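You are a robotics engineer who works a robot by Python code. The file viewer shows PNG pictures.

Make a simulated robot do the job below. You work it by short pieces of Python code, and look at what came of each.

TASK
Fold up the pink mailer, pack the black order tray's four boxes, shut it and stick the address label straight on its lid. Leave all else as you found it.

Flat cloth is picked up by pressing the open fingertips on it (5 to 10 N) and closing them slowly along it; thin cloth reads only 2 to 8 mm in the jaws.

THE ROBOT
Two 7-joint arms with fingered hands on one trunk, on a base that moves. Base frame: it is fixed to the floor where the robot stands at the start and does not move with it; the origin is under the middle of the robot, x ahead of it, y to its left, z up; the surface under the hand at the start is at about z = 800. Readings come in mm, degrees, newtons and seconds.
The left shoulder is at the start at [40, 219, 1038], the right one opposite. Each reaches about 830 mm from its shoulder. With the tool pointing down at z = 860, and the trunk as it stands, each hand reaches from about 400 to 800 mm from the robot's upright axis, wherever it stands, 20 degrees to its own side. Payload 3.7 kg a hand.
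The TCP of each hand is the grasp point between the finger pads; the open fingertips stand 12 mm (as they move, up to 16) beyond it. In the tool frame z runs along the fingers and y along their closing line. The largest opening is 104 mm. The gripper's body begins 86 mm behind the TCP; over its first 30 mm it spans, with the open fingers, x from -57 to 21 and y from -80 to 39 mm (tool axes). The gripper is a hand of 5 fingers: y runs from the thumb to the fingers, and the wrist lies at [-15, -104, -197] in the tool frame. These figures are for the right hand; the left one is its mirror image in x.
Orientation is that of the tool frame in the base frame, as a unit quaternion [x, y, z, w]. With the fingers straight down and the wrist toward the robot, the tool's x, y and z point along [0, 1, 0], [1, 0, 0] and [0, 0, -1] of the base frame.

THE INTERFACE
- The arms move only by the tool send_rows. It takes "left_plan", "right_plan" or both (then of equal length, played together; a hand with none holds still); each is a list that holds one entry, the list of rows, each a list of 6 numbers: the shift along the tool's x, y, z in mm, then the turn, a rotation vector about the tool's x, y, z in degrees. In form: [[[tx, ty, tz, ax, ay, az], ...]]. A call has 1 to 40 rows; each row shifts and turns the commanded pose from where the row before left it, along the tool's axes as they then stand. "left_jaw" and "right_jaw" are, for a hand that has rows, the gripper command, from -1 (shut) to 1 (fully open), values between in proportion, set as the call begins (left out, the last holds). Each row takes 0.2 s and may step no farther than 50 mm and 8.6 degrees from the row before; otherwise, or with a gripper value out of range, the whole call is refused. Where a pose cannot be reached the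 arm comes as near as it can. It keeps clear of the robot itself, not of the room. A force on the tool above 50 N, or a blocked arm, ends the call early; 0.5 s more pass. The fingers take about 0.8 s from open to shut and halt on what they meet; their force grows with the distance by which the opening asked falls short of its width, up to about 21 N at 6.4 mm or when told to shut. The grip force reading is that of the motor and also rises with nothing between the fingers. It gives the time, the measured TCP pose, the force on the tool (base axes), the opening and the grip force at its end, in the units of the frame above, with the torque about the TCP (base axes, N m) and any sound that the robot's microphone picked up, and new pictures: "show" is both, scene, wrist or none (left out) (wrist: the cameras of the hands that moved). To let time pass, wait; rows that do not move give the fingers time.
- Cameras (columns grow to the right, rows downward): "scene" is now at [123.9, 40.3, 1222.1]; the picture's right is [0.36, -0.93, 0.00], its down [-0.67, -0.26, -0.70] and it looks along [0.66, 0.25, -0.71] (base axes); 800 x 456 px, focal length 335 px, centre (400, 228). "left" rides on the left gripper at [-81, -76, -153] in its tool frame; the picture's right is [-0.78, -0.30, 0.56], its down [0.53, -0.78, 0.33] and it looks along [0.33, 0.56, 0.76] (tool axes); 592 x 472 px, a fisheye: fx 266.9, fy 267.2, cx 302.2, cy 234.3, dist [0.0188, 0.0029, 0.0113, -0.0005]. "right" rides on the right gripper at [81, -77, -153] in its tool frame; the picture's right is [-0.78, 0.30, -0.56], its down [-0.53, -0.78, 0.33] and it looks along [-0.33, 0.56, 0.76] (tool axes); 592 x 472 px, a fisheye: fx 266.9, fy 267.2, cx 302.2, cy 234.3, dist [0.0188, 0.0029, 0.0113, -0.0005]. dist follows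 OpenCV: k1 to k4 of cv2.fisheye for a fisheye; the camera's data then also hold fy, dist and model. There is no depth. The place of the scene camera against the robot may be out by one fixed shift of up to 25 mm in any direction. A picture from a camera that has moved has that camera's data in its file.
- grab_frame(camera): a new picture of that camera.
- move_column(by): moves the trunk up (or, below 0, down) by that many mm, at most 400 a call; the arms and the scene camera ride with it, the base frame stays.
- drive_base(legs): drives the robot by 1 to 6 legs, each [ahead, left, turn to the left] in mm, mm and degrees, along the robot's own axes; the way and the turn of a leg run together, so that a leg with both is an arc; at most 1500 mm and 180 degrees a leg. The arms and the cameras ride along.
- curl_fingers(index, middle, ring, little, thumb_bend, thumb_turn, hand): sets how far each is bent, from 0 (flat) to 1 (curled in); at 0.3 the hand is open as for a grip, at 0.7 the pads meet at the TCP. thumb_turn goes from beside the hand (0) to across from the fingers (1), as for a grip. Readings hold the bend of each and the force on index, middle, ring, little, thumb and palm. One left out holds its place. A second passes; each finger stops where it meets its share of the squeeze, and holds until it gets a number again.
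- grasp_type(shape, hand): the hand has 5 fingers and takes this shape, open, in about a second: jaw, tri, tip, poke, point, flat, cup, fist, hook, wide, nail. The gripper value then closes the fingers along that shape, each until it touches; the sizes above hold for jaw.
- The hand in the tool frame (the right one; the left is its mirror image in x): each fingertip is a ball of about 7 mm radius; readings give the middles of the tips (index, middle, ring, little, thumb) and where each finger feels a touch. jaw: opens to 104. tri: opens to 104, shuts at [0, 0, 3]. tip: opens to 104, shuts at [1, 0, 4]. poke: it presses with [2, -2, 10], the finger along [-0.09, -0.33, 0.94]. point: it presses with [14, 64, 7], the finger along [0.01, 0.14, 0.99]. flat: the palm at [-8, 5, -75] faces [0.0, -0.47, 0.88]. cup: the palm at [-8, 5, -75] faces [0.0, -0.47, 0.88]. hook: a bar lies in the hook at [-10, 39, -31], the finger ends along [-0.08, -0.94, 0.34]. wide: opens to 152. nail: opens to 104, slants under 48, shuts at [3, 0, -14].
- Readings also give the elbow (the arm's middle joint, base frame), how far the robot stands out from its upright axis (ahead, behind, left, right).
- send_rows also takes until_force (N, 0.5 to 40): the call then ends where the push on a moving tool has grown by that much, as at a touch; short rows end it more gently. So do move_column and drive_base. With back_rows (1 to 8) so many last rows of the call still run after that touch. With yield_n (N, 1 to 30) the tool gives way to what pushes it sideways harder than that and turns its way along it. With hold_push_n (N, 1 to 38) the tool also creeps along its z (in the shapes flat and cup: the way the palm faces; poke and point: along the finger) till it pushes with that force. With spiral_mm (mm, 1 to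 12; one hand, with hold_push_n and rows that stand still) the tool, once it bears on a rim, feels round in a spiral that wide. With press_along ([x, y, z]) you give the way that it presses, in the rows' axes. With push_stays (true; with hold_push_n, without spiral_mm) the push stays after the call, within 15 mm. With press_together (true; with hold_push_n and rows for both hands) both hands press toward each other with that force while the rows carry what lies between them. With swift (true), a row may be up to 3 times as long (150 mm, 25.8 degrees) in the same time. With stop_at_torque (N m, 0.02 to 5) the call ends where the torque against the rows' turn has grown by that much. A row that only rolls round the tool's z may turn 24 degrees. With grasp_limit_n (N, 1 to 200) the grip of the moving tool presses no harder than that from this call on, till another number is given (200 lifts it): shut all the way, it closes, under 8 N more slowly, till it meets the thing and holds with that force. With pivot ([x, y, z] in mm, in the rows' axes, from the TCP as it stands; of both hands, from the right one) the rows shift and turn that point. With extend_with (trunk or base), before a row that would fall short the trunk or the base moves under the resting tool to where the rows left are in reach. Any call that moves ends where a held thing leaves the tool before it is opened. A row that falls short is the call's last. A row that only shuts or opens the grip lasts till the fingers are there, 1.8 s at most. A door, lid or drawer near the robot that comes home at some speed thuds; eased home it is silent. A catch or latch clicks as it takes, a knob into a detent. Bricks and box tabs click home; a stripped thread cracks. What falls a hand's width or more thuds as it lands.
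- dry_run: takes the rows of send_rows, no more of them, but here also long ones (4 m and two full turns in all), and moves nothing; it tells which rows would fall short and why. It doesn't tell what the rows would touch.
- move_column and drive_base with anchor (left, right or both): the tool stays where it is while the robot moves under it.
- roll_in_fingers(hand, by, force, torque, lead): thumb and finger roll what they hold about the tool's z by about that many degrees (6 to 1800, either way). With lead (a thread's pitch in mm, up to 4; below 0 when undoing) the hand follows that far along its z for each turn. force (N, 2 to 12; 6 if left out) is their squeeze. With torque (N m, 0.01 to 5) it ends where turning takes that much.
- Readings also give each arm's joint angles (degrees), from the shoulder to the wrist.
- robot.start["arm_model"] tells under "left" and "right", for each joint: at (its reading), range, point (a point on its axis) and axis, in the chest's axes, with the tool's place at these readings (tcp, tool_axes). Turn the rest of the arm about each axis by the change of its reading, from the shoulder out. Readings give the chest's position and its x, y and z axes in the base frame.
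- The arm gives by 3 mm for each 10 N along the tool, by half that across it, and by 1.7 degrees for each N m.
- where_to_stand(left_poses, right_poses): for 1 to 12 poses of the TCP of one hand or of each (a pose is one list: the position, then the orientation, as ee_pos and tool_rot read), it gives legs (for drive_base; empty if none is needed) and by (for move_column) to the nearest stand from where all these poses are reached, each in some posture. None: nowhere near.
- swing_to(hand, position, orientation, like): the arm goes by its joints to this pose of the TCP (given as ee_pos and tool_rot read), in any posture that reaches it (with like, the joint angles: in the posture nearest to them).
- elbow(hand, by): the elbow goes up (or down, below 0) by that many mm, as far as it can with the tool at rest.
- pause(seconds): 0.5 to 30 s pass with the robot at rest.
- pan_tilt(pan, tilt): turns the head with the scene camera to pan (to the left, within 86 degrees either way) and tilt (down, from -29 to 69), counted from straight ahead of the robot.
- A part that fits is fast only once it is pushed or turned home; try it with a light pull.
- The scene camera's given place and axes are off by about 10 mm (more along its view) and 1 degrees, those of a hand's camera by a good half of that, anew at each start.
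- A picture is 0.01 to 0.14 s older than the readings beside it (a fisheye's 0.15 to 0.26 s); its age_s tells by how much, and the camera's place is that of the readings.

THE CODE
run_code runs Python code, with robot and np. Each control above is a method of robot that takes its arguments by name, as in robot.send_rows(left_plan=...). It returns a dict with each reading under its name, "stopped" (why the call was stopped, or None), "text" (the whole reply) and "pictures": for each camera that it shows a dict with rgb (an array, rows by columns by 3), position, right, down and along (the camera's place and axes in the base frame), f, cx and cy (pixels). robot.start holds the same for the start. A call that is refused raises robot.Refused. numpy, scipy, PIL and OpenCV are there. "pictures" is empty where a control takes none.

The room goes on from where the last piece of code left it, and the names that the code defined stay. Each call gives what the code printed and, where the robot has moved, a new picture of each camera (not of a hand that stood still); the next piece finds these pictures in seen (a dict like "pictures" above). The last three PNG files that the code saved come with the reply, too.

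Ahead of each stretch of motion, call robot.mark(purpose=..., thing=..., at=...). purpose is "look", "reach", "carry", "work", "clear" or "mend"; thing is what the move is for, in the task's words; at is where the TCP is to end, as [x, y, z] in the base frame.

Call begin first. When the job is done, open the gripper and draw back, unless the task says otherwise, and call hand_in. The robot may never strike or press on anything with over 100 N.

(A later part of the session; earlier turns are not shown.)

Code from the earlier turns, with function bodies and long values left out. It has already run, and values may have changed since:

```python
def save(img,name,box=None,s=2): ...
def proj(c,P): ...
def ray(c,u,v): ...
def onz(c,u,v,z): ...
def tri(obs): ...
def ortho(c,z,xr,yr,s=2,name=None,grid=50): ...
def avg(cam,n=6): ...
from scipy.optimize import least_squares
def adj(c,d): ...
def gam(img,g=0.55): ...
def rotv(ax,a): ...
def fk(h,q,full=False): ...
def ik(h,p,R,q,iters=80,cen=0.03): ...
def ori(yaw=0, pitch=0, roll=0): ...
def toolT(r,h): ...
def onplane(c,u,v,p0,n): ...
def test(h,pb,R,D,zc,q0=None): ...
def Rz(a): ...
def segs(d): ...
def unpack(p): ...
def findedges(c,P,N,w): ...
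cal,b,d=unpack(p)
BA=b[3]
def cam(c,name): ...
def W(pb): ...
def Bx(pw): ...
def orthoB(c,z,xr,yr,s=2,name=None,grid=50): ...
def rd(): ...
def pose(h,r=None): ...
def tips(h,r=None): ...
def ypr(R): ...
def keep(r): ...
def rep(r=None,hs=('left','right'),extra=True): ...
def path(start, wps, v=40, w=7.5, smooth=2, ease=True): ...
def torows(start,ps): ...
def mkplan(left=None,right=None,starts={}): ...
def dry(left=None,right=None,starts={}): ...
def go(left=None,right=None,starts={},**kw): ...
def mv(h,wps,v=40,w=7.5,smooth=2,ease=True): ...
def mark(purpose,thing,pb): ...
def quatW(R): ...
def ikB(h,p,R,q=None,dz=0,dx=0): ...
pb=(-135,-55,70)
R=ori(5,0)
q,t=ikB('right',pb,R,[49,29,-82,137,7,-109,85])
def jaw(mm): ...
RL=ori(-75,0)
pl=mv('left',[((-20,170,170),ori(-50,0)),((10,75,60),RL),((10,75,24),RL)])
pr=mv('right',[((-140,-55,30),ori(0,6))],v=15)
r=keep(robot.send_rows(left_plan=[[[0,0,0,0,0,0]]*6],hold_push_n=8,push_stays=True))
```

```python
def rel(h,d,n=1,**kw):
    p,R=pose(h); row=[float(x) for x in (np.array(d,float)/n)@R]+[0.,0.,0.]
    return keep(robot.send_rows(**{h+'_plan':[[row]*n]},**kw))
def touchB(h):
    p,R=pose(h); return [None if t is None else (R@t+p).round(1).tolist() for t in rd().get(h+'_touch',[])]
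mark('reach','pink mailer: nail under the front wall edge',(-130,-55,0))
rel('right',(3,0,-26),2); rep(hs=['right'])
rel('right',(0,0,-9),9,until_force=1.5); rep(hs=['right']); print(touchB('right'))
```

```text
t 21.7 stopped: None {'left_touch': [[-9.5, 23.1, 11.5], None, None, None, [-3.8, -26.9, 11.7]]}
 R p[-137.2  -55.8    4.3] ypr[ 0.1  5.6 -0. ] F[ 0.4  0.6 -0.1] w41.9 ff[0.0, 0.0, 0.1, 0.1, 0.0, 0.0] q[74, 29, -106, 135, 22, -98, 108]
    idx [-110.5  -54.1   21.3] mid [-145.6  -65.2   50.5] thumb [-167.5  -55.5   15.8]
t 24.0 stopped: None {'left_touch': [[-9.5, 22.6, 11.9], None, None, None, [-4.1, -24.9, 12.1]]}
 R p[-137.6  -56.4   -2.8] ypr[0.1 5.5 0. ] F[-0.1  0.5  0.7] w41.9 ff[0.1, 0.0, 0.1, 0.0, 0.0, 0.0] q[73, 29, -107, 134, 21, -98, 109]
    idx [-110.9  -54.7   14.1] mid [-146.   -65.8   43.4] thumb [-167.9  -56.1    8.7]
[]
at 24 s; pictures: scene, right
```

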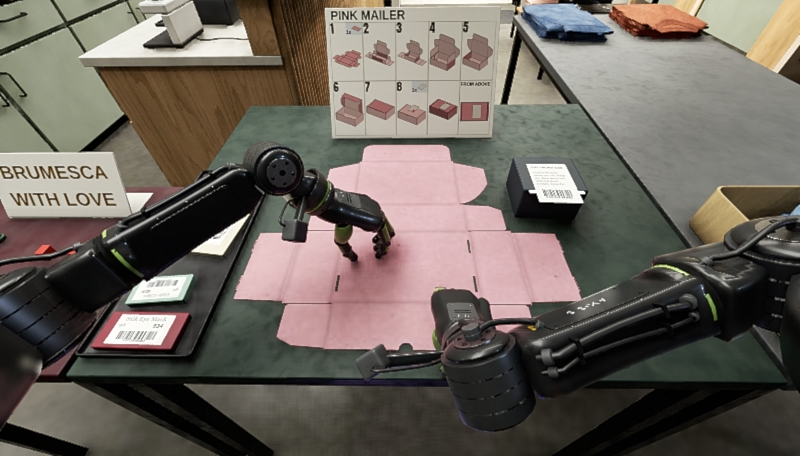

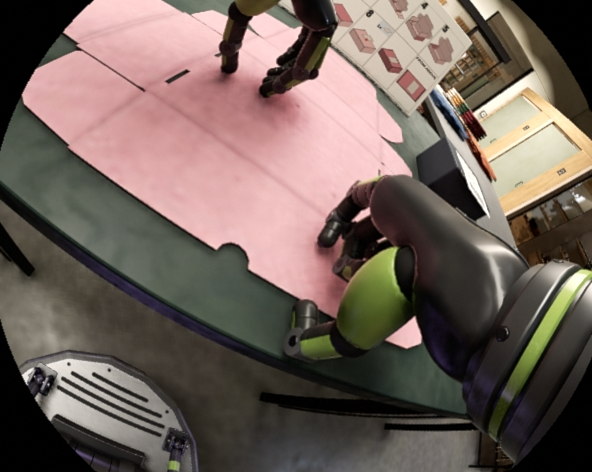

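```python
rel('right',(0,0,-6),6,until_force=2); rep(hs=['right']); print(touchB('right'), rd().get('right_touch'), rd()['right_fingertips'])
L1=robot.grab_frame(camera='left')['pictures']['left']
save(gam(L1['rgb'],0.7),'a.png',(330,0,550,150),6)
```

```text
t 25.1 stopped: stopped in row 3 (right hand): the force on the tool changed by as much as was asked; the commanded pose now lies on the row's line, as far along as the tool got {'left_touch': [[-9.5, 24.6, 12.9], None, None, None, [-5.1, -30.0, 12.0]], 'right_touch': [None, None, None, None, [-2.3, -31.2, -7.1]]}
 R p[-139.   -55.8   -2.2] ypr[0.1 5.5 0. ] F[-0.4  0.   1.2] w41.9 ff[0.0, 0.0, 0.0, 0.0, 0.3, 0.0] q[73, 29, -107, 134, 21, -98, 109]
    idx [-112.3  -54.2   14.7] mid [-147.4  -65.3   44. ] thumb [-169.3  -55.6    9.3]
[None, None, None, None, [-170.7, -58.2, 1.8]] [None, None, None, None, [-2.3, -31.2, -7.1]] [[1.6, 28.2, -14.3], [-9.4, -3.9, -46.8], [-25.0, -6.7, -55.3], [-36.7, -7.3, -61.7], [0.3, -29.0, -14.4]]
at 25 s; pictures: scene, a.png
```

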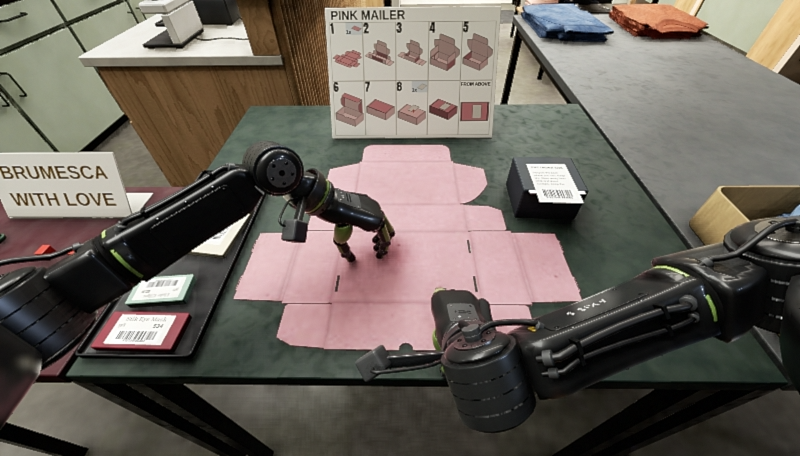

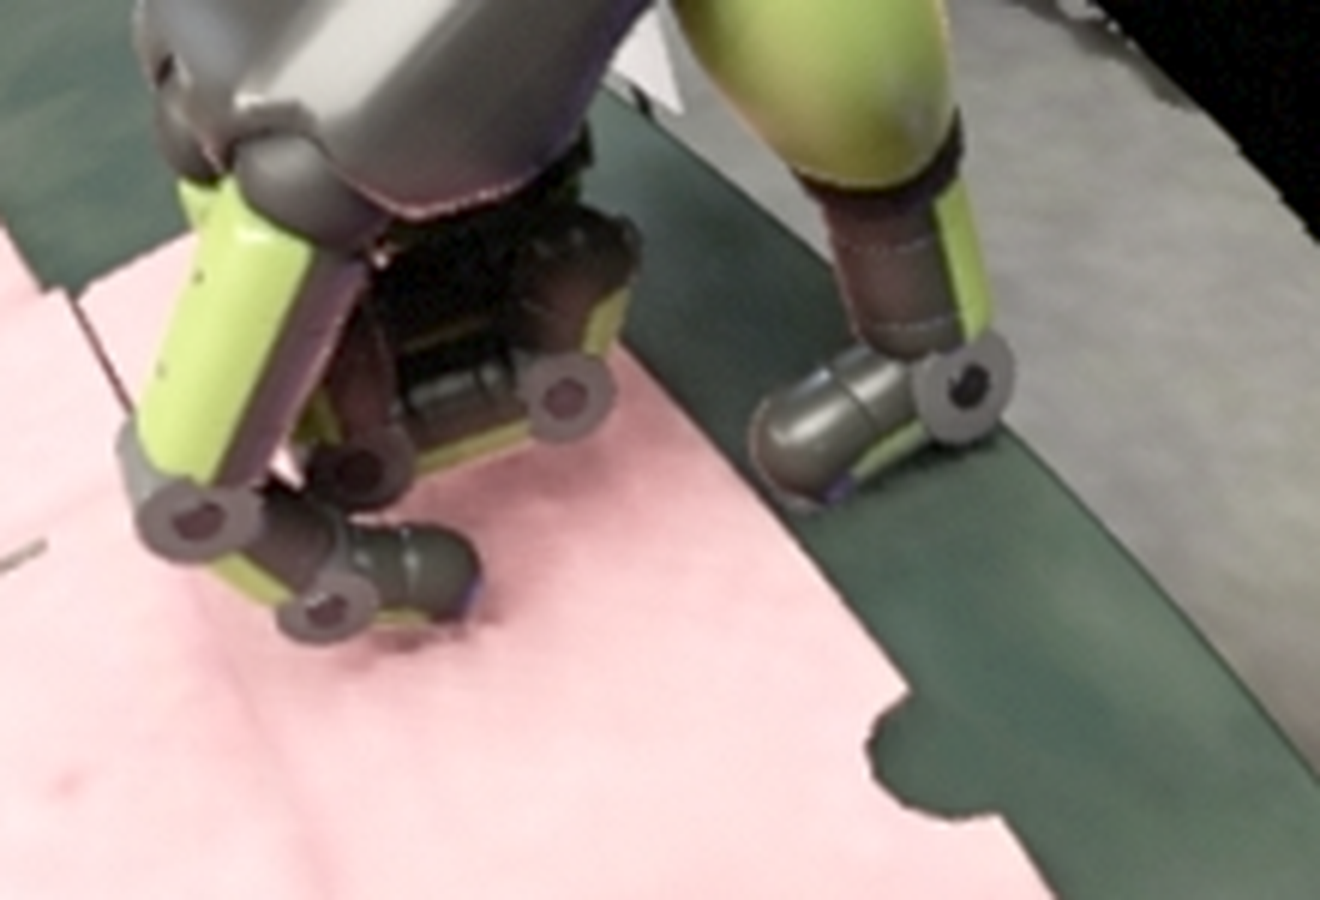

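```python
def relrows(h,ds):
    p,R=pose(h); return [[float(x) for x in np.array(d,float)@R]+[0.,0.,0.] for d in ds]
keep(robot.send_rows(right_plan=[relrows('right',[(1.5,0,-0.6)]*2+[(1.5,0,0)]*8)],until_force=5)); rep(hs=['right']); print(touchB('right'))
L1=robot.grab_frame(camera='left')['pictures']['left']
save(gam(L1['rgb'],0.7),'a.png',(400,20,520,110),10)
```

```text
t 26.6 stopped: stopped in row 5 (right hand): the force on the tool changed by as much as was asked; the commanded pose now lies on the row's line, as far along as the tool got {'left_touch': [[-9.8, 22.9, 12.5], None, None, None, [-4.3, -28.0, 12.6]], 'right_touch': [None, None, None, None, [-2.3, -28.4, -7.3]]}
 R p[-134.2  -53.6   -3.6] ypr[ 0.1  5.6 -0. ] F[-0.6  0.6  1.8] w41.9 ff[0.0, 0.0, 0.0, 0.0, 2.5, 0.1] q[73, 29, -106, 134, 21, -97, 108]
    idx [-107.5  -51.9   13.4] mid [-142.6  -63.    42.6] thumb [-164.4  -53.3    7.9]
[None, None, None, None, [-163.1, -55.9, 0.9]]
at 27 s; pictures: scene, right, a.png
```

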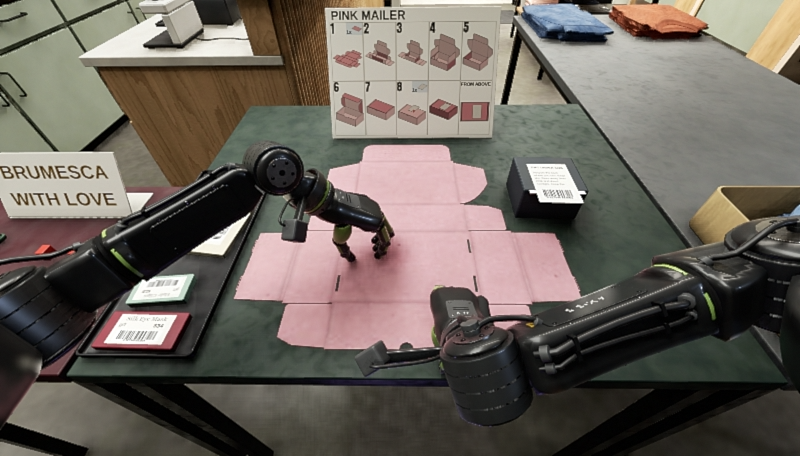

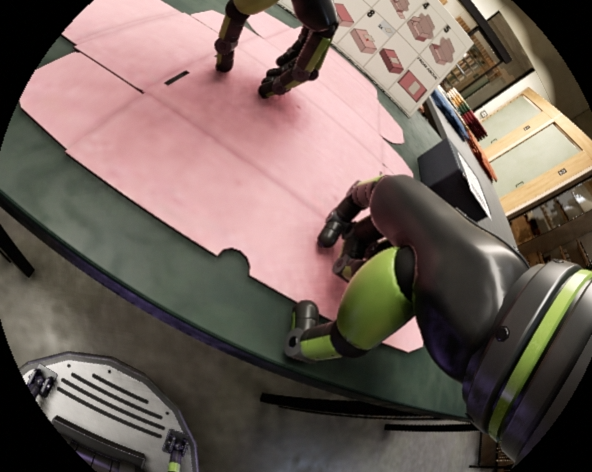

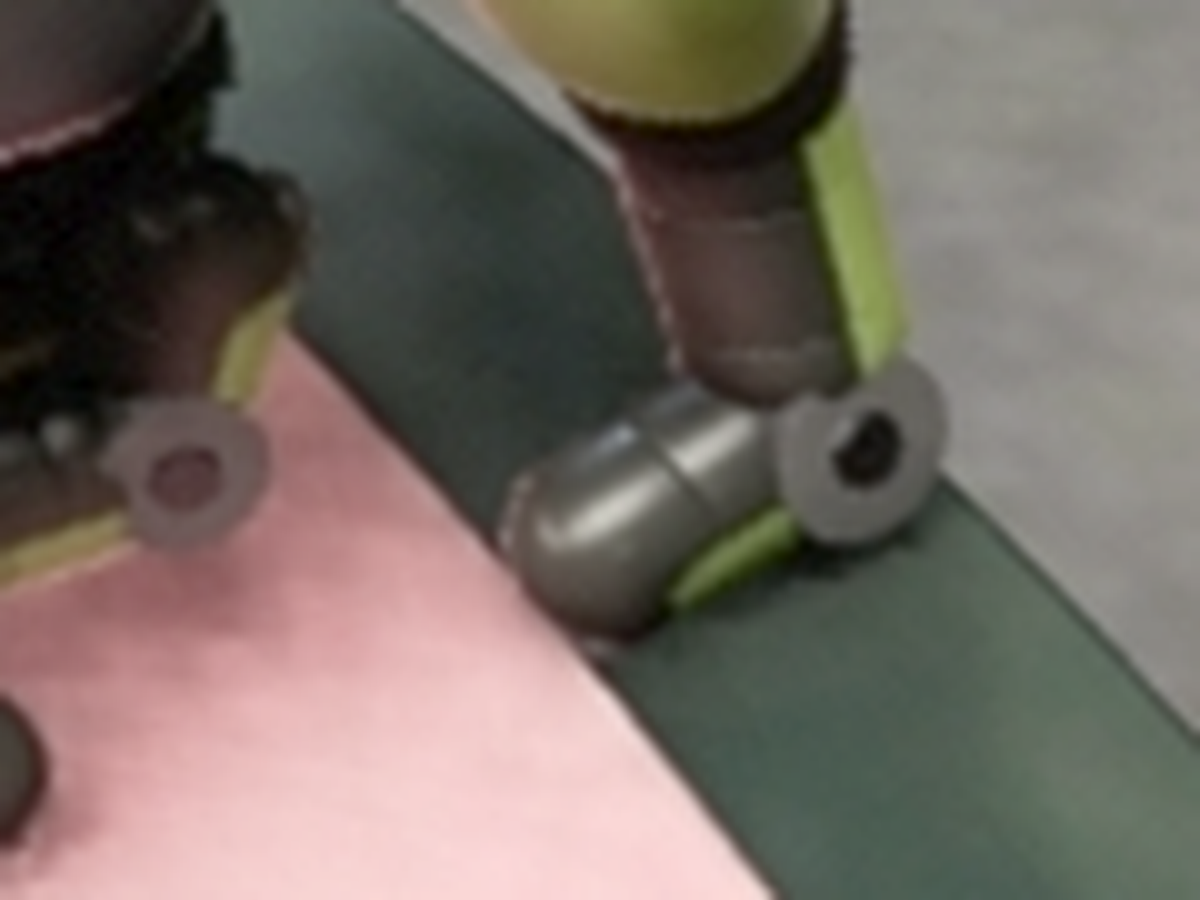

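```python
mark('work','pink mailer: lift the front wall',(-125,-55,20))
keep(robot.send_rows(right_plan=[relrows('right',[(1.25,0,0)]*2+[(0,0,0)]*3)])); rep(); print(touchB('right'), np.array(rd()['right_mean force'])@Rz(BA),rd()['right_fingertips'][4])
L1=robot.grab_frame(camera='left')['pictures']['left']
save(gam(L1['rgb'],0.7),'a.png',(400,20,520,110),10)
```

```text
t 28.1 stopped: None {'left_mean force': [-0.12, 2.12, 9.17], 'left_touch': [None, None, None, None, [-4.4, -27.2, 12.4]], 'right_mean force': [-2.87, 0.69, 2.58], 'right_touch': [None, None, None, None, [-2.2, -27.7, -7.3]]}
 L p[10.  72.5 15.2] ypr[-74.9  -0.3   0.4] F[-1.1  1.8  7. ] w30.3 ff[0.0, 0.1, 0.1, 0.0, 8.4, 0.0] q[59, 32, -62, 88, 81, -66, -30]
    idx [10.2 49.6 10.4] mid [26.4 54.2 10.8] thumb [ 3.7 94.7 12.3]
 R p[-134.8  -55.6   -2.9] ypr[ 0.3  5.6 -0. ] F[-3.3 -0.3  3.9] w41.8 ff[0.0, 0.0, 0.0, 0.0, 5.1, 0.0] q[73, 30, -106, 133, 21, -97, 108]
    idx [-108.1  -53.8   14.1] mid [-143.2  -65.    43.3] thumb [-165.1  -54.2    9.4]
[None, None, None, None, [-163.1, -57.9, 1.6]] [-2.9  0.3  2.6] [1.5, -28.9, -15.2]
at 28 s; pictures: scene, a.png
```

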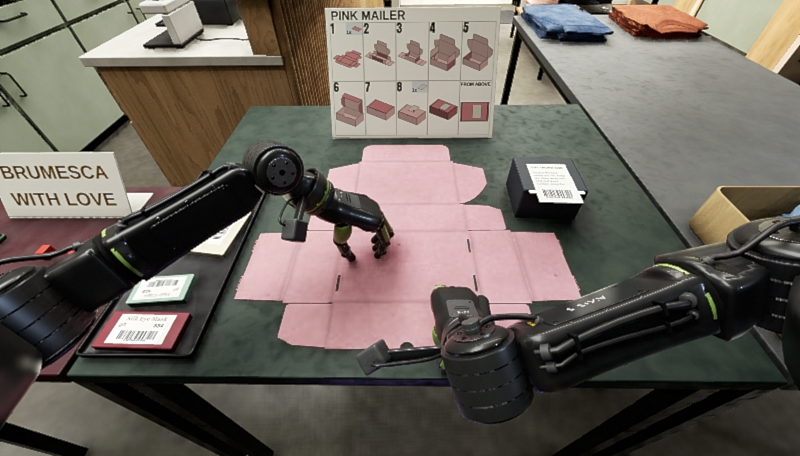

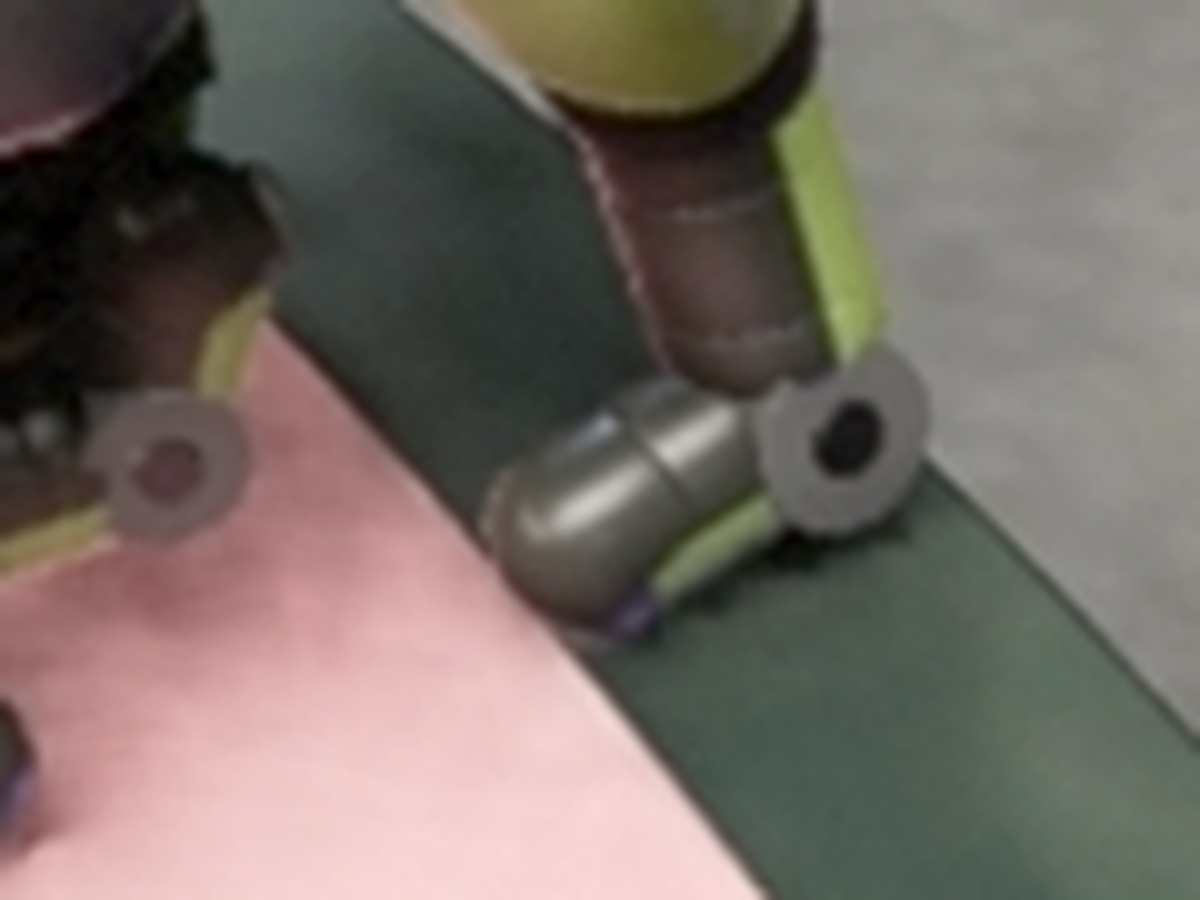

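```python
keep(robot.send_rows(right_plan=[relrows('right',[(1.5,0,0.2)]*2+[(0,0,0)]*3)])); rep(); print(touchB('right'), np.array(rd()['right_mean force'])@Rz(BA),rd()['right_fingertips'][4])
L1=robot.grab_frame(camera='left')['pictures']['left']
save(gam(L1['rgb'],0.7),'a.png',(400,20,520,110),10)
```

```text
t 29.6 stopped: None {'left_mean force': [0.98, 0.62, 7.44], 'left_touch': [[-10.0, 22.0, 11.5], None, None, None, [-4.4, -25.1, 12.1]], 'right_mean force': [-3.45, 0.09, 1.86], 'right_touch': [None, None, None, None, [-1.9, -25.7, -7.0]]}
 L p[11.4 73.4 15.6] ypr[-74.8   0.3   0.3] F[1.  0.9 8.3] w29.9 ff[5.6, 0.1, 0.0, 0.0, 2.5, 0.1] q[59, 32, -62, 88, 81, -65, -31]
    idx [11.3 51.  11.1] mid [27.8 55.  11.4] thumb [ 5.3 94.9 13.6]
 R p[-130.1  -55.8   -2.9] ypr[ 0.3  5.6 -0. ] F[-3.2 -0.4  1.7] w42.0 ff[0.0, 0.1, 0.0, 0.0, 4.1, 0.0] q[73, 30, -106, 133, 22, -96, 107]
    idx [-103.5  -54.1   14.1] mid [-138.5  -65.2   43.3] thumb [-160.   -54.7    9.8]
[None, None, None, None, [-156.4, -57.8, 1.5]] [-3.4 -0.4  1.9] [1.3, -28.5, -15.6]
at 30 s; pictures: scene, a.png
```

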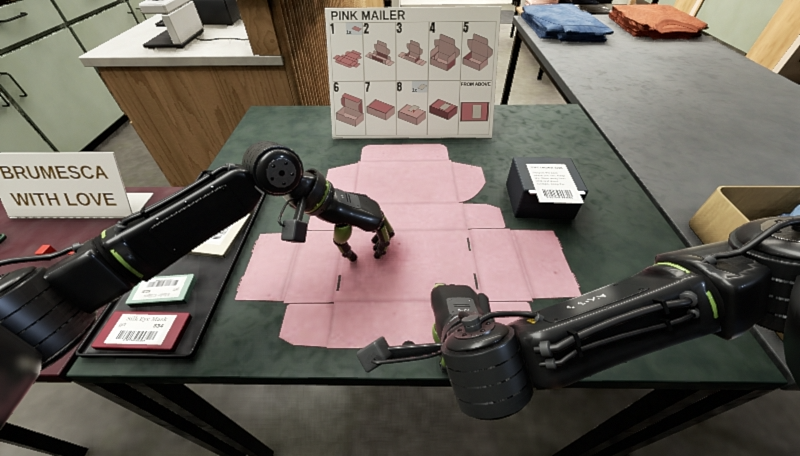

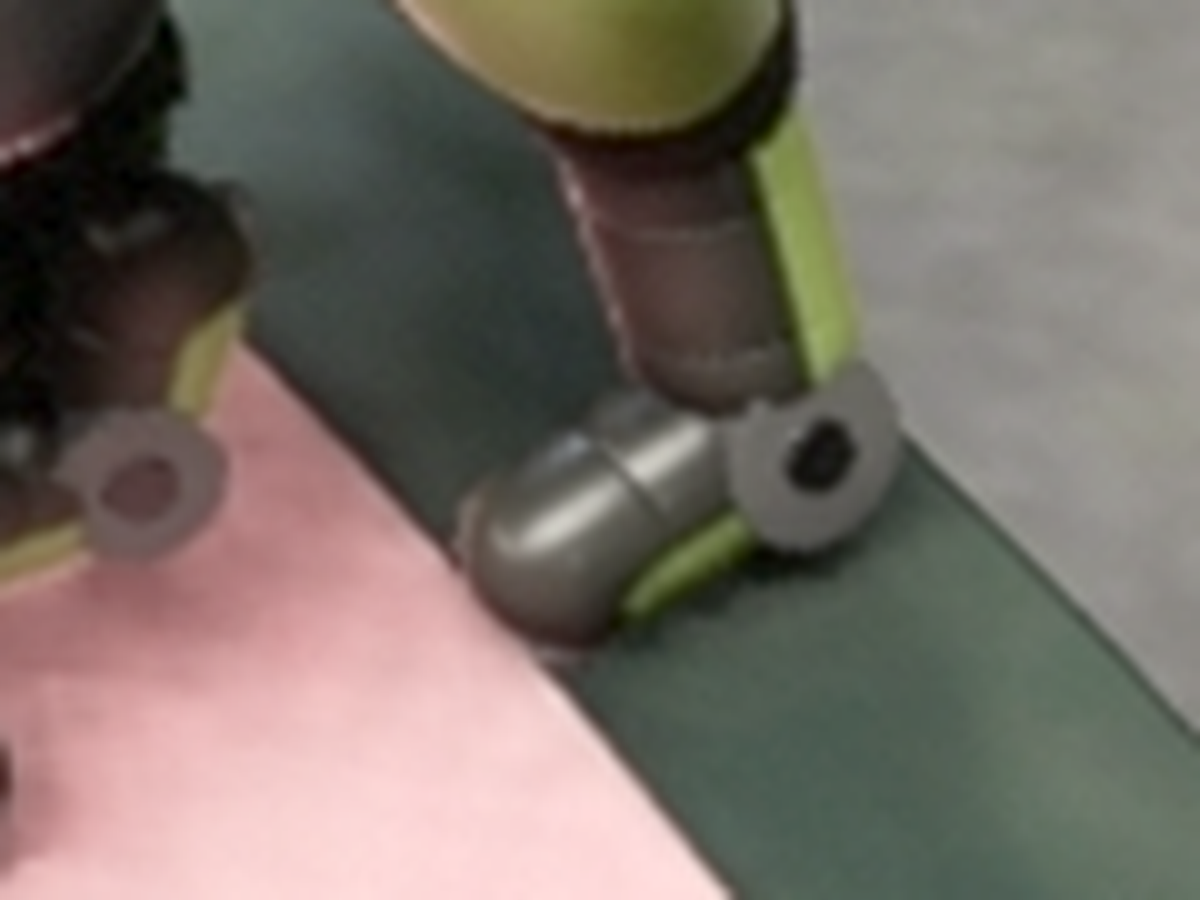

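```python
keep(robot.send_rows(right_plan=[relrows('right',[(0.5,0,1.5),(0.5,0,2),(0.6,0,3),(0.8,0,4),(1.0,0,4)]+[(0,0,0)]*3)])); rep(); print(touchB('right'), np.array(rd()['right_mean force'])@Rz(BA),rd()['right_fingertips'][4])
L1=robot.grab_frame(camera='left')['pictures']['left']
save(gam(L1['rgb'],0.7),'a.png',(350,0,592,200),6)
```

```text
t 31.8 stopped: None {'left_mean force': [0.42, -0.23, 8.34], 'left_touch': [[-9.5, 24.1, 11.2], None, None, None, [-4.3, -26.6, 12.1]], 'right_mean force': [0.22, 0.11, 0.1]}
 L p[ 8.9 71.2 15.2] ypr[-75.    0.1   0.2] F[ 0.7 -1.3  5.9] w32.3 ff[3.5, 0.0, 0.1, 0.1, 2.9, 0.1] q[59, 32, -62, 88, 81, -65, -30]
    idx [ 9.2 47.1 11. ] mid [25.2 52.8 11. ] thumb [ 2.8 94.3 11.6]
 R p[-124.9  -56.3   10.6] ypr[0.1 5.8 0.1] F[-0.8 -0.2  0. ] w42.7 ff[0.0, 0.1, 0.0, 0.0, 0.1, 0.0] q[74, 30, -104, 134, 24, -97, 106]
    idx [-98.3 -54.7  27.6] mid [-133.5  -65.9   56.7] thumb [-154.8  -55.1   23.2]
[] [0.2 0.1 0.1] [1.3, -28.5, -15.6]
at 32 s; pictures: scene, right, a.png
```

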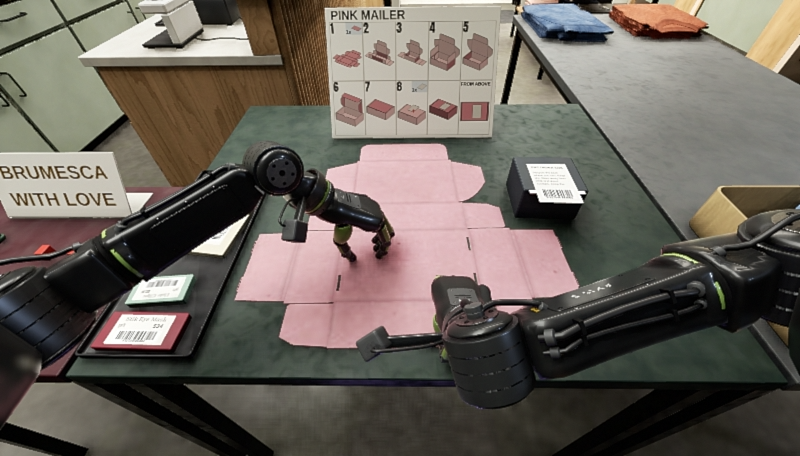

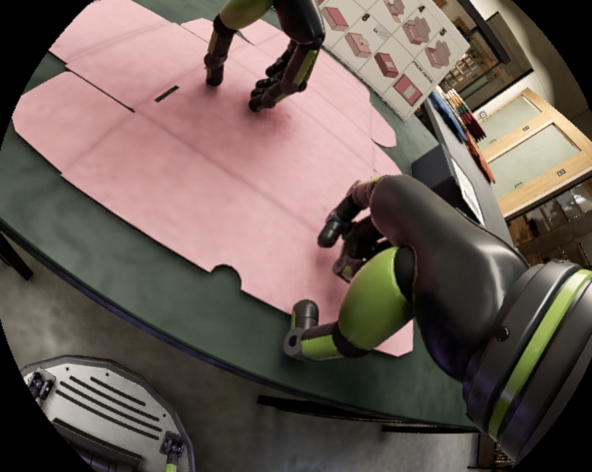

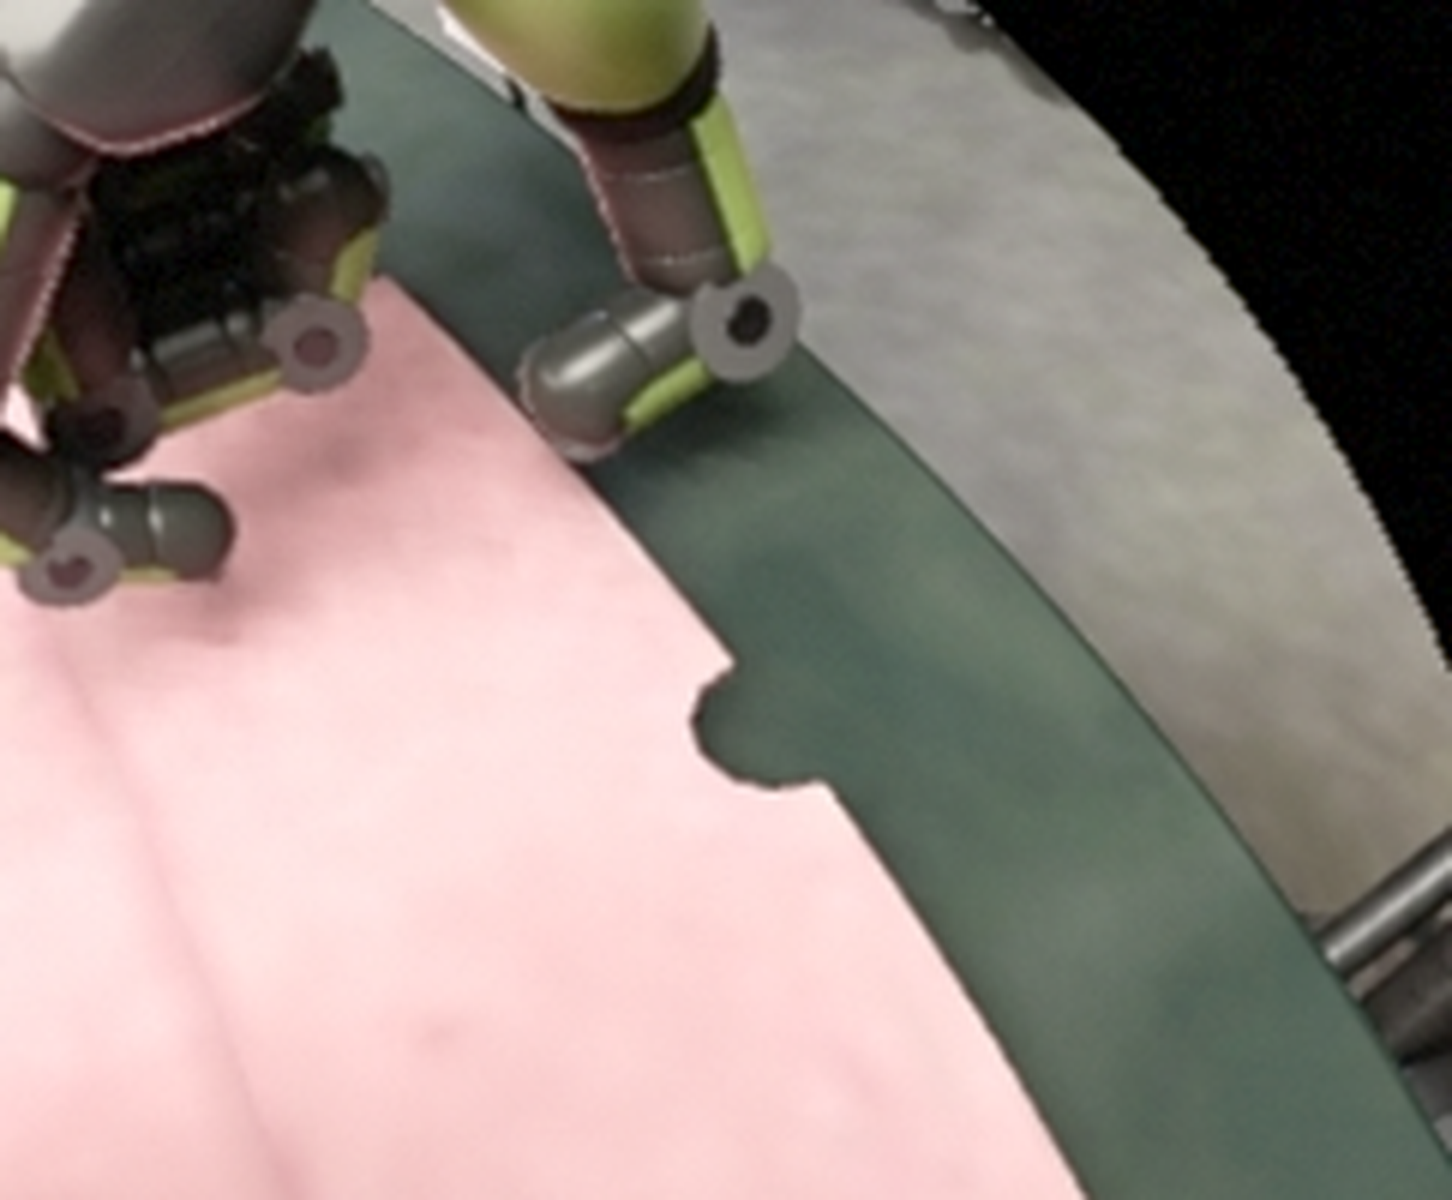

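```python
DIM=d
BOX=np.array([0.,0.,0.])   # x,y,yaw of the mailer base in the work frame
def X2B(p,box=None):
    box=BOX if box is None else box; return np.asarray(p,float)@Rz(box[2]).T+[box[0],box[1],0]
def B2X(p): return (np.asarray(p,float)-[BOX[0],BOX[1],0])@Rz(BOX[2])
def snap(n=2,names=('scene','left','right')): return {c:cam(avg(c,n),c) for c in names}
def fitflat(C,box,sel=None,z=1.5,ws=(12,7,6)):
    P,N=segs(DIM); P=P+[0,0,z]
    if sel is not None: m=sel(P); P,N=P[m],N[m]
    box=np.array(box,float)
    for w in ws:
        E={k:findedges(c,W(X2B(P,box)),N@Rz(BA+box[2]).T,w) for k,c in C.items()}
        def f(b):
            rr=[]
            for k,e in E.items():
                if e: rr+=list(((proj(C[k],W(X2B(P[[x[0] for x in e]],b)))-np.array([x[1] for x in e]))*np.array([x[2] for x in e])).sum(1))
            return np.array(rr)
        s=least_squares(f,box,loss='cauchy',f_scale=1.0); box=s.x
    print('fit',box,{k:len(e) for k,e in E.items()},'med',np.median(abs(s.fun)).round(2)); return box
C=snap()
for k in C: fitflat({k:C[k]},[2,0,1.5])
BOX=fitflat(C,[2,0,1.5])
RL=ori(-88,0)
pl=mv('left',[((8,70,30),ori(-78,0)),((3,48,30),RL),((3,46,20),RL)],v=20,w=5)
pr=mv('right',[((-135,-70,60),ori(0,15))],v=20)
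dry(left=pl,right=pr)
mark('mend','pink mailer: wider hold on the base, to slide it to the table edge',(3,46,14))
go(left=pl,right=pr,left_jaw=jaw(95))
keep(robot.send_rows(left_plan=[[[0,0,0,0,0,0]]*6],hold_push_n=8,push_stays=True)); rep()
```

```text
fit [ 2.7 -1.1  1.3] {'scene': 84} med 0.36
fit [ 3.  -4.1  1.2] {'left': 26} med 0.23
fit [ 6.8 -4.2  1.1] {'right': 33} med 0.1
fit [ 3.1 -1.8  1.4] {'scene': 89, 'left': 30, 'right': 24} med 0.48
dry: every row is in reach
left fingertips at the last pose, as now bent (base frame): [[494.0, 302.0, 810.0], [511.0, 301.0, 810.0], [527.0, 299.0, 814.0], [543.0, 295.0, 826.0], [505.0, 348.0, 812.0]]
right fingertips at the last pose, as now bent (base frame): [[372.0, 225.0, 880.0], [331.0, 220.0, 904.0], [324.0, 205.0, 911.0], [320.0, 194.0, 917.0], [317.0, 232.0, 867.0]]
t 34.8 stopped: None {'left_mean force': [-0.92, 1.64, 6.75], 'left_touch': [None, [9.3, 56.1, 11.8], None, None, [0.5, -54.4, 9.8]], 'right_mean force': [0.07, -0.15, -0.19]}
 L p[ 2.9 47.3 14.6] ypr[-88.4   0.9   0. ] F[-1.6  2.4  8.9] w93.7 ff[0.0, 8.6, 0.1, 0.1, 0.3, 0.0] q[60, 26, -62, 81, 87, -70, -46]
    idx [-1.4 -6.7 11.4] mid [15.3 -6.  11.7] thumb [  0.5 102.1  10.8]
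 R p[-136.6  -69.8   60.5] ypr[-0.2 14.9  0.1] F[-0.  -0.4 -0.6] w42.7 ff[0.1, 0.0, 0.1, 0.1, 0.0, 0.0] q[77, 30, -105, 143, 18, -107, 110]
    idx [-113.   -68.4   81.6] mid [-152.4  -79.3  104.7] thumb [-168.1  -68.5   68.2]
at 35 s; pictures: scene, right, left
```

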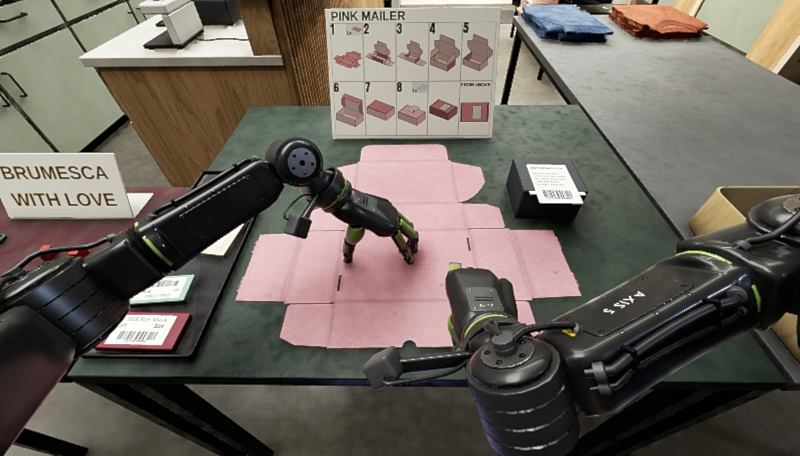

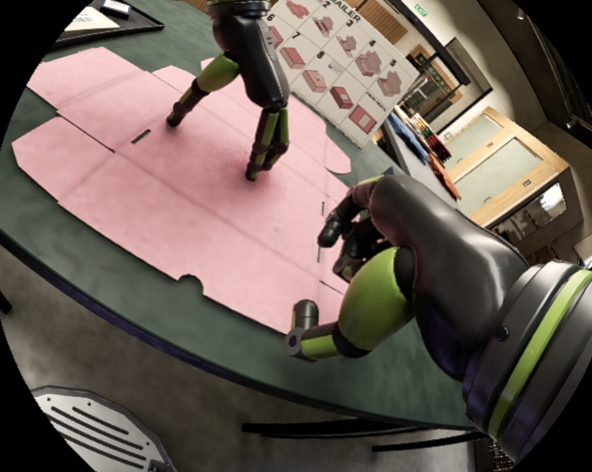

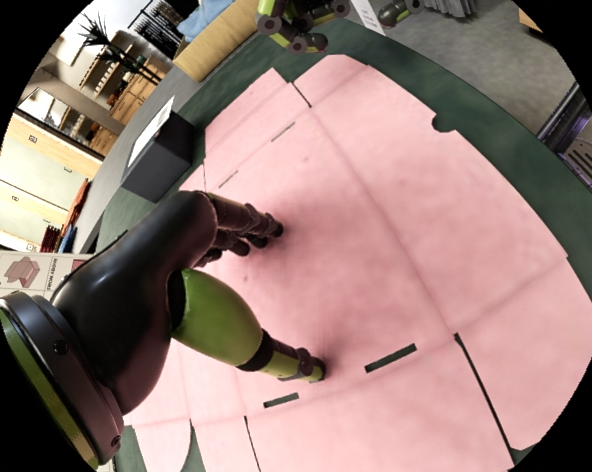

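```python
def tcp_for(ptip,R,tl): return np.array(ptip,float)-R@np.array(tl,float)
TH=np.array([1.0,-28.7,-15.0])
def fw_path(yaw,pitch,y=-60,x0=0):
    R=ori(yaw,pitch); w=[(tcp_for((x0-180,y,20),R,TH),R),(tcp_for((x0-176,y,-12),R,TH),R),(tcp_for((x0-150,y,-12),R,TH),R)]
    for a in np.radians(np.arange(10,121,15)): w.append((tcp_for((x0-80-68*np.cos(a)-8*np.sin(a),y,68*np.sin(a)-8*np.cos(a)),R,TH),R))
    return w
for yaw,pitch in[(0,28),(25,28),(40,30)]:
    for x0 in(0,40):
        w=fw_path(yaw,pitch,x0=x0); print(yaw,pitch,x0,ikB('right',*w[1])[1])
        d_=robot.dry_run(**mkplan(right=mv('right',w))); print('   ',d_['text'][:400].split('right fingertips')[0])
```

```text
0 28 0 e   0 a  0 mar  10 q[  6.  28. -64. 134. -42. -84.  65.] elb[-417. -344.   32.] wr[-328.  -76.  113.]
    every row is in reach

0 28 40 e   0 a  0 mar  15 q[ 18.  30. -68. 129. -34. -86.  70.] elb[-361. -353.   50.] wr[-288.  -76.  113.]
    every row is in reach

25 28 0 e   0 a  0 mar   8 q[ 29.  47. -82. 136. -26. -65.  74.] elb[-342. -430.  117.] wr[-307. -139.  113.]
    right hand would fall short: row 2 (row 2: joint 4 at its end (1 is at the shoulder); short by 5.0 mm and 4.0 degrees; another posture of the arm reaches the last pose; with extend_with the robot looks for a place from which the rows are in reach)

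25 28 40 e   0 a  0 mar  13 q[ 36.  46. -82. 131. -20. -61.  75.] elb[-318. -428.  130.] wr[-267. -139.  113.]
    every row is in reach

40 30 0 e   0 a  0 mar  10 q[ 35.  54. -85. 134. -24. -44.  74.] elb[-339. -458.  154.] wr[-286. -173.  108.]
    right hand would fall short: row 2, 3, 4 (row 2: joint 4 at its end (1 is at the shoulder); short by 8.0 mm and 7.0 degrees; another posture of the arm reaches the last pose; with extend_with the robot looks for a place from which the rows are in reach)

40 30 40 e   0 a  0 mar  15 q[ 41.  53. -85. 129. -18. -40.  74.] elb[-318. -452.  162.] wr[-246. -173.  108.]
    every row is in reach
at 35 s; pictures: scene
```

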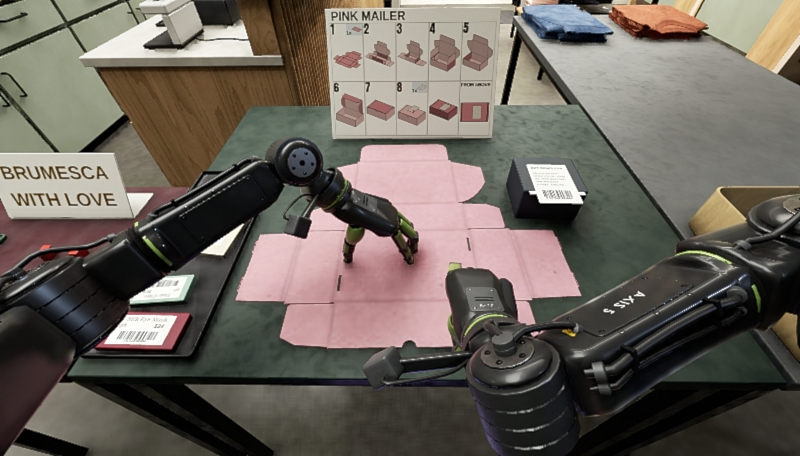

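```python
mark('work','pink mailer: slide it till its front overhangs the table edge',(-142,47,14))
keep(robot.drive_base(legs=[[-145,0,0]])); rep(); print(rd()['robot x, y, heading'],rd().get('left_still pressing with'))
C=snap()
BOX=fitflat(C,[BOX[0]-145,BOX[1],BOX[2]],sel=lambda P:P[:,0]>-70,ws=(16,10,6))
```

```text
t 36.7 stopped: None {'left_touch': [None, [9.6, 55.4, 12.1], None, None, None]}
 L p[-141.2   45.3   13.9] ypr[-88.6   0.7   0.2] F[-2.1  0.   8.9] w94.5 ff[0.0, 8.3, 0.0, 0.0, 0.2, 0.0] q[60, 26, -62, 81, 87, -70, -45]
    idx [-145.7   -8.7   10.5] mid [-130.2   -8.1   10.6] thumb [-142.4  101.1   11.1]
 R p[-281.9  -70.5   61.4] ypr[-0.4 14.8  0.3] F[-0.8  0.1  0.3] w42.7 ff[0.1, 0.1, 0.0, 0.1, 0.0, 0.0] q[77, 30, -105, 143, 18, -107, 110]
    idx [-258.3  -69.2   82.4] mid [-297.7  -80.   105.6] thumb [-313.5  -69.    69.2]
[-140.2, 370.9, -7.7] None
numpy/_core/fromnumeric.py:3860: RuntimeWarning: Mean of empty slice.
  return _methods._mean(a, axis=axis, dtype=dtype,
numpy/_core/_methods.py:144: RuntimeWarning: invalid value encountered in scalar divide
  ret = ret.dtype.type(ret / rcount)
fit [6372.9  922.8  -81.5] {'scene': 0, 'left': 0, 'right': 0} med nan
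at 37 s; pictures: scene, right, left
```

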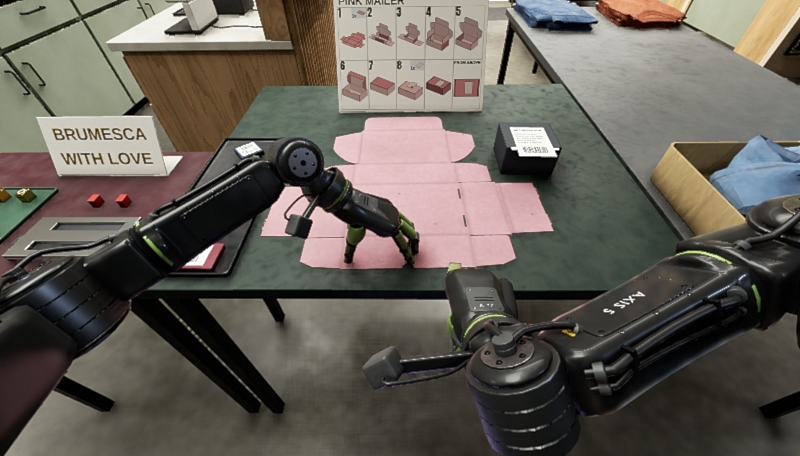

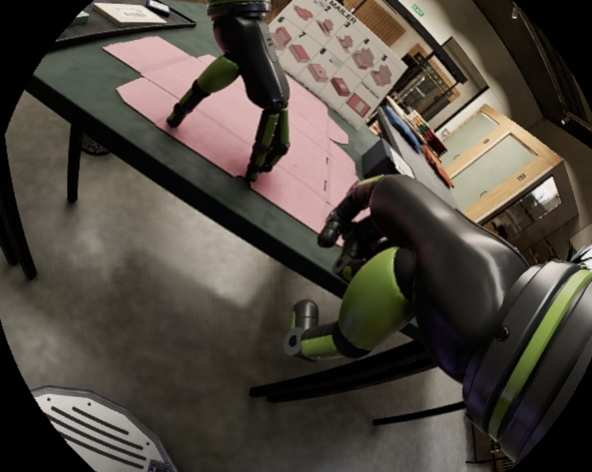

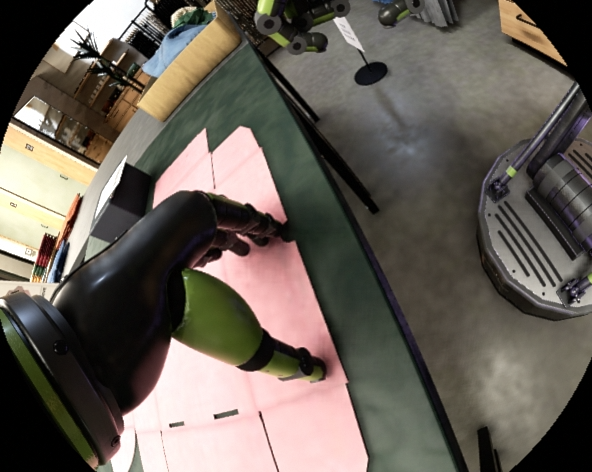

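```python
BOX=np.array([3.1,-1.8,1.4])
BOX=fitflat(snap(),BOX)
mark('mend','pink mailer: press on the base with the finger pads',(0,22,0))
RL=ori(-68,0)
go(left=mv('left',[((-135,42,35),ori(-82,0)),((-110,22,32),RL)],v=25,w=6))
keep(robot.grasp_type(shape='wide',hand='left')); print(rd()['left_fingertips'],rd()['left_bend'],rd()['left_grip_width'])
keep(robot.drive_base(legs=[[110,0,0]])); rep(); print(rd()['robot x, y, heading'])
```

```text
fit [ 6.6 -1.5  1.2] {'scene': 72, 'left': 23, 'right': 43} med 0.41
[[-5.8, 82.0, -12.6], [11.0, 81.6, -12.4], [27.8, 79.3, -13.5], [44.8, 75.0, -34.9], [-0.5, -82.7, -15.3]] [0.15, 0.17, 0.16, 0.03, 0.0, 1.0] 149.8
t 41.1 stopped: None {}
 L p[-1.1 20.7 31.5] ypr[-67.9   0.1  -0. ] F[-1.  -0.   0.9] w151.6 ff[0.0, 0.0, 0.0, 0.0, 0.0, 0.0] q[62, 24, -63, 83, 74, -65, -19]
    idx [ 23.3 -57.4  45.1] mid [ 40.2 -52.   44.4] thumb [-32.6  99.3  46.3]
 R p[-172.9  -70.1   60.1] ypr[-0.4 14.8  0.3] F[ 0.3 -1.2 -0.4] w42.7 ff[0.0, 0.0, 0.0, 0.1, 0.0, 0.0] q[77, 30, -105, 143, 18, -108, 110]
    idx [-149.3  -68.7   81.1] mid [-188.7  -79.6  104.3] thumb [-204.4  -68.6   67.9]
[-35.2, 352.5, -7.5]
at 41 s; pictures: scene, right, left
```

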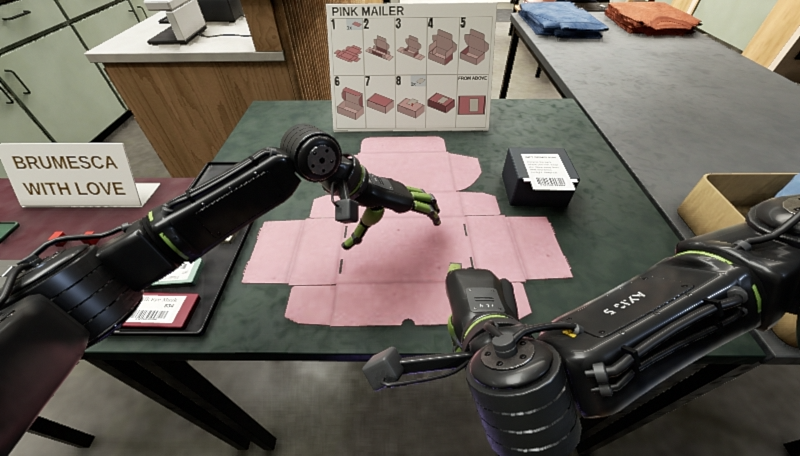

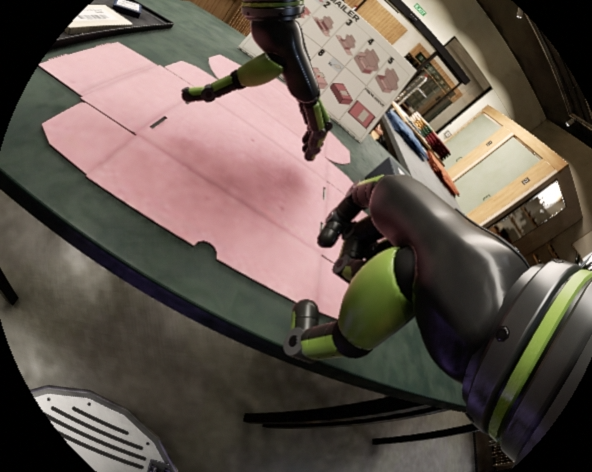

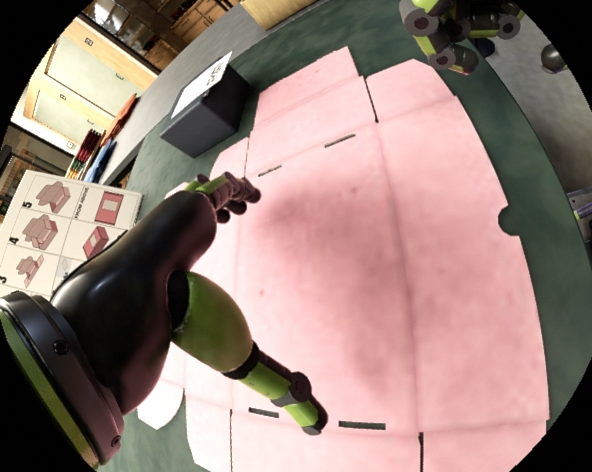

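```python
RL=ori(-68,0.5)
go(left=mv('left',[((12,20,15),RL),((14,20,1),RL)],v=15))
keep(robot.send_rows(left_plan=[[[0,0,0,0,0,0]]*5],hold_push_n=7)); rep(hs=['left'])
mark('work','pink mailer: slide it till its front overhangs the table edge',(-134,20,-4))
keep(robot.send_rows(left_plan=[relrows('left',[(-4,0,0),(-8,0,0),(-8,0,0)])],hold_push_n=7,push_stays=True)); rep(hs=['left'])
BOX=fitflat(snap(),BOX-[17,0,0],ws=(16,10,6))
```

```text
t 43.7 stopped: None {'left_mean force': [-0.4, 0.69, 3.48], 'left_touch': [None, [9.6, 88.2, -6.8], None, None, [0.7, -84.8, -9.8]], 'right_mean force': [0.21, 0.14, -0.09]}
 L p[15.4 20.3 -5.2] ypr[-68.    0.9   0.4] F[-0.9  0.2  6.5] w151.6 ff[0.1, 3.0, 0.0, 0.0, 3.8, 0.1] q[60, 21, -63, 75, 74, -60, -26]
    idx [ 39.5 -57.8   9.4] mid [ 57.  -53.7  10.5] thumb [-16.4  97.7   9.9]
t 44.8 stopped: None {'left_touch': [None, [8.2, 87.0, -5.8], None, None, [2.2, -83.0, -9.0]]}
 L p[-4.  20.  -4.2] ypr[-68.    0.8   0.5] F[3.  0.5 6.9] w151.1 ff[0.1, 3.5, 0.0, 0.0, 3.3, 0.0] q[58, 23, -64, 81, 72, -61, -22]
    idx [ 20.1 -58.   10.3] mid [ 37.8 -52.7  10. ] thumb [-32.3  98.5   9.2]
fit [ 3.9 -1.1  1.4] {'scene': 108, 'left': 22, 'right': 51} med 0.4
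at 45 s; pictures: scene, left
```

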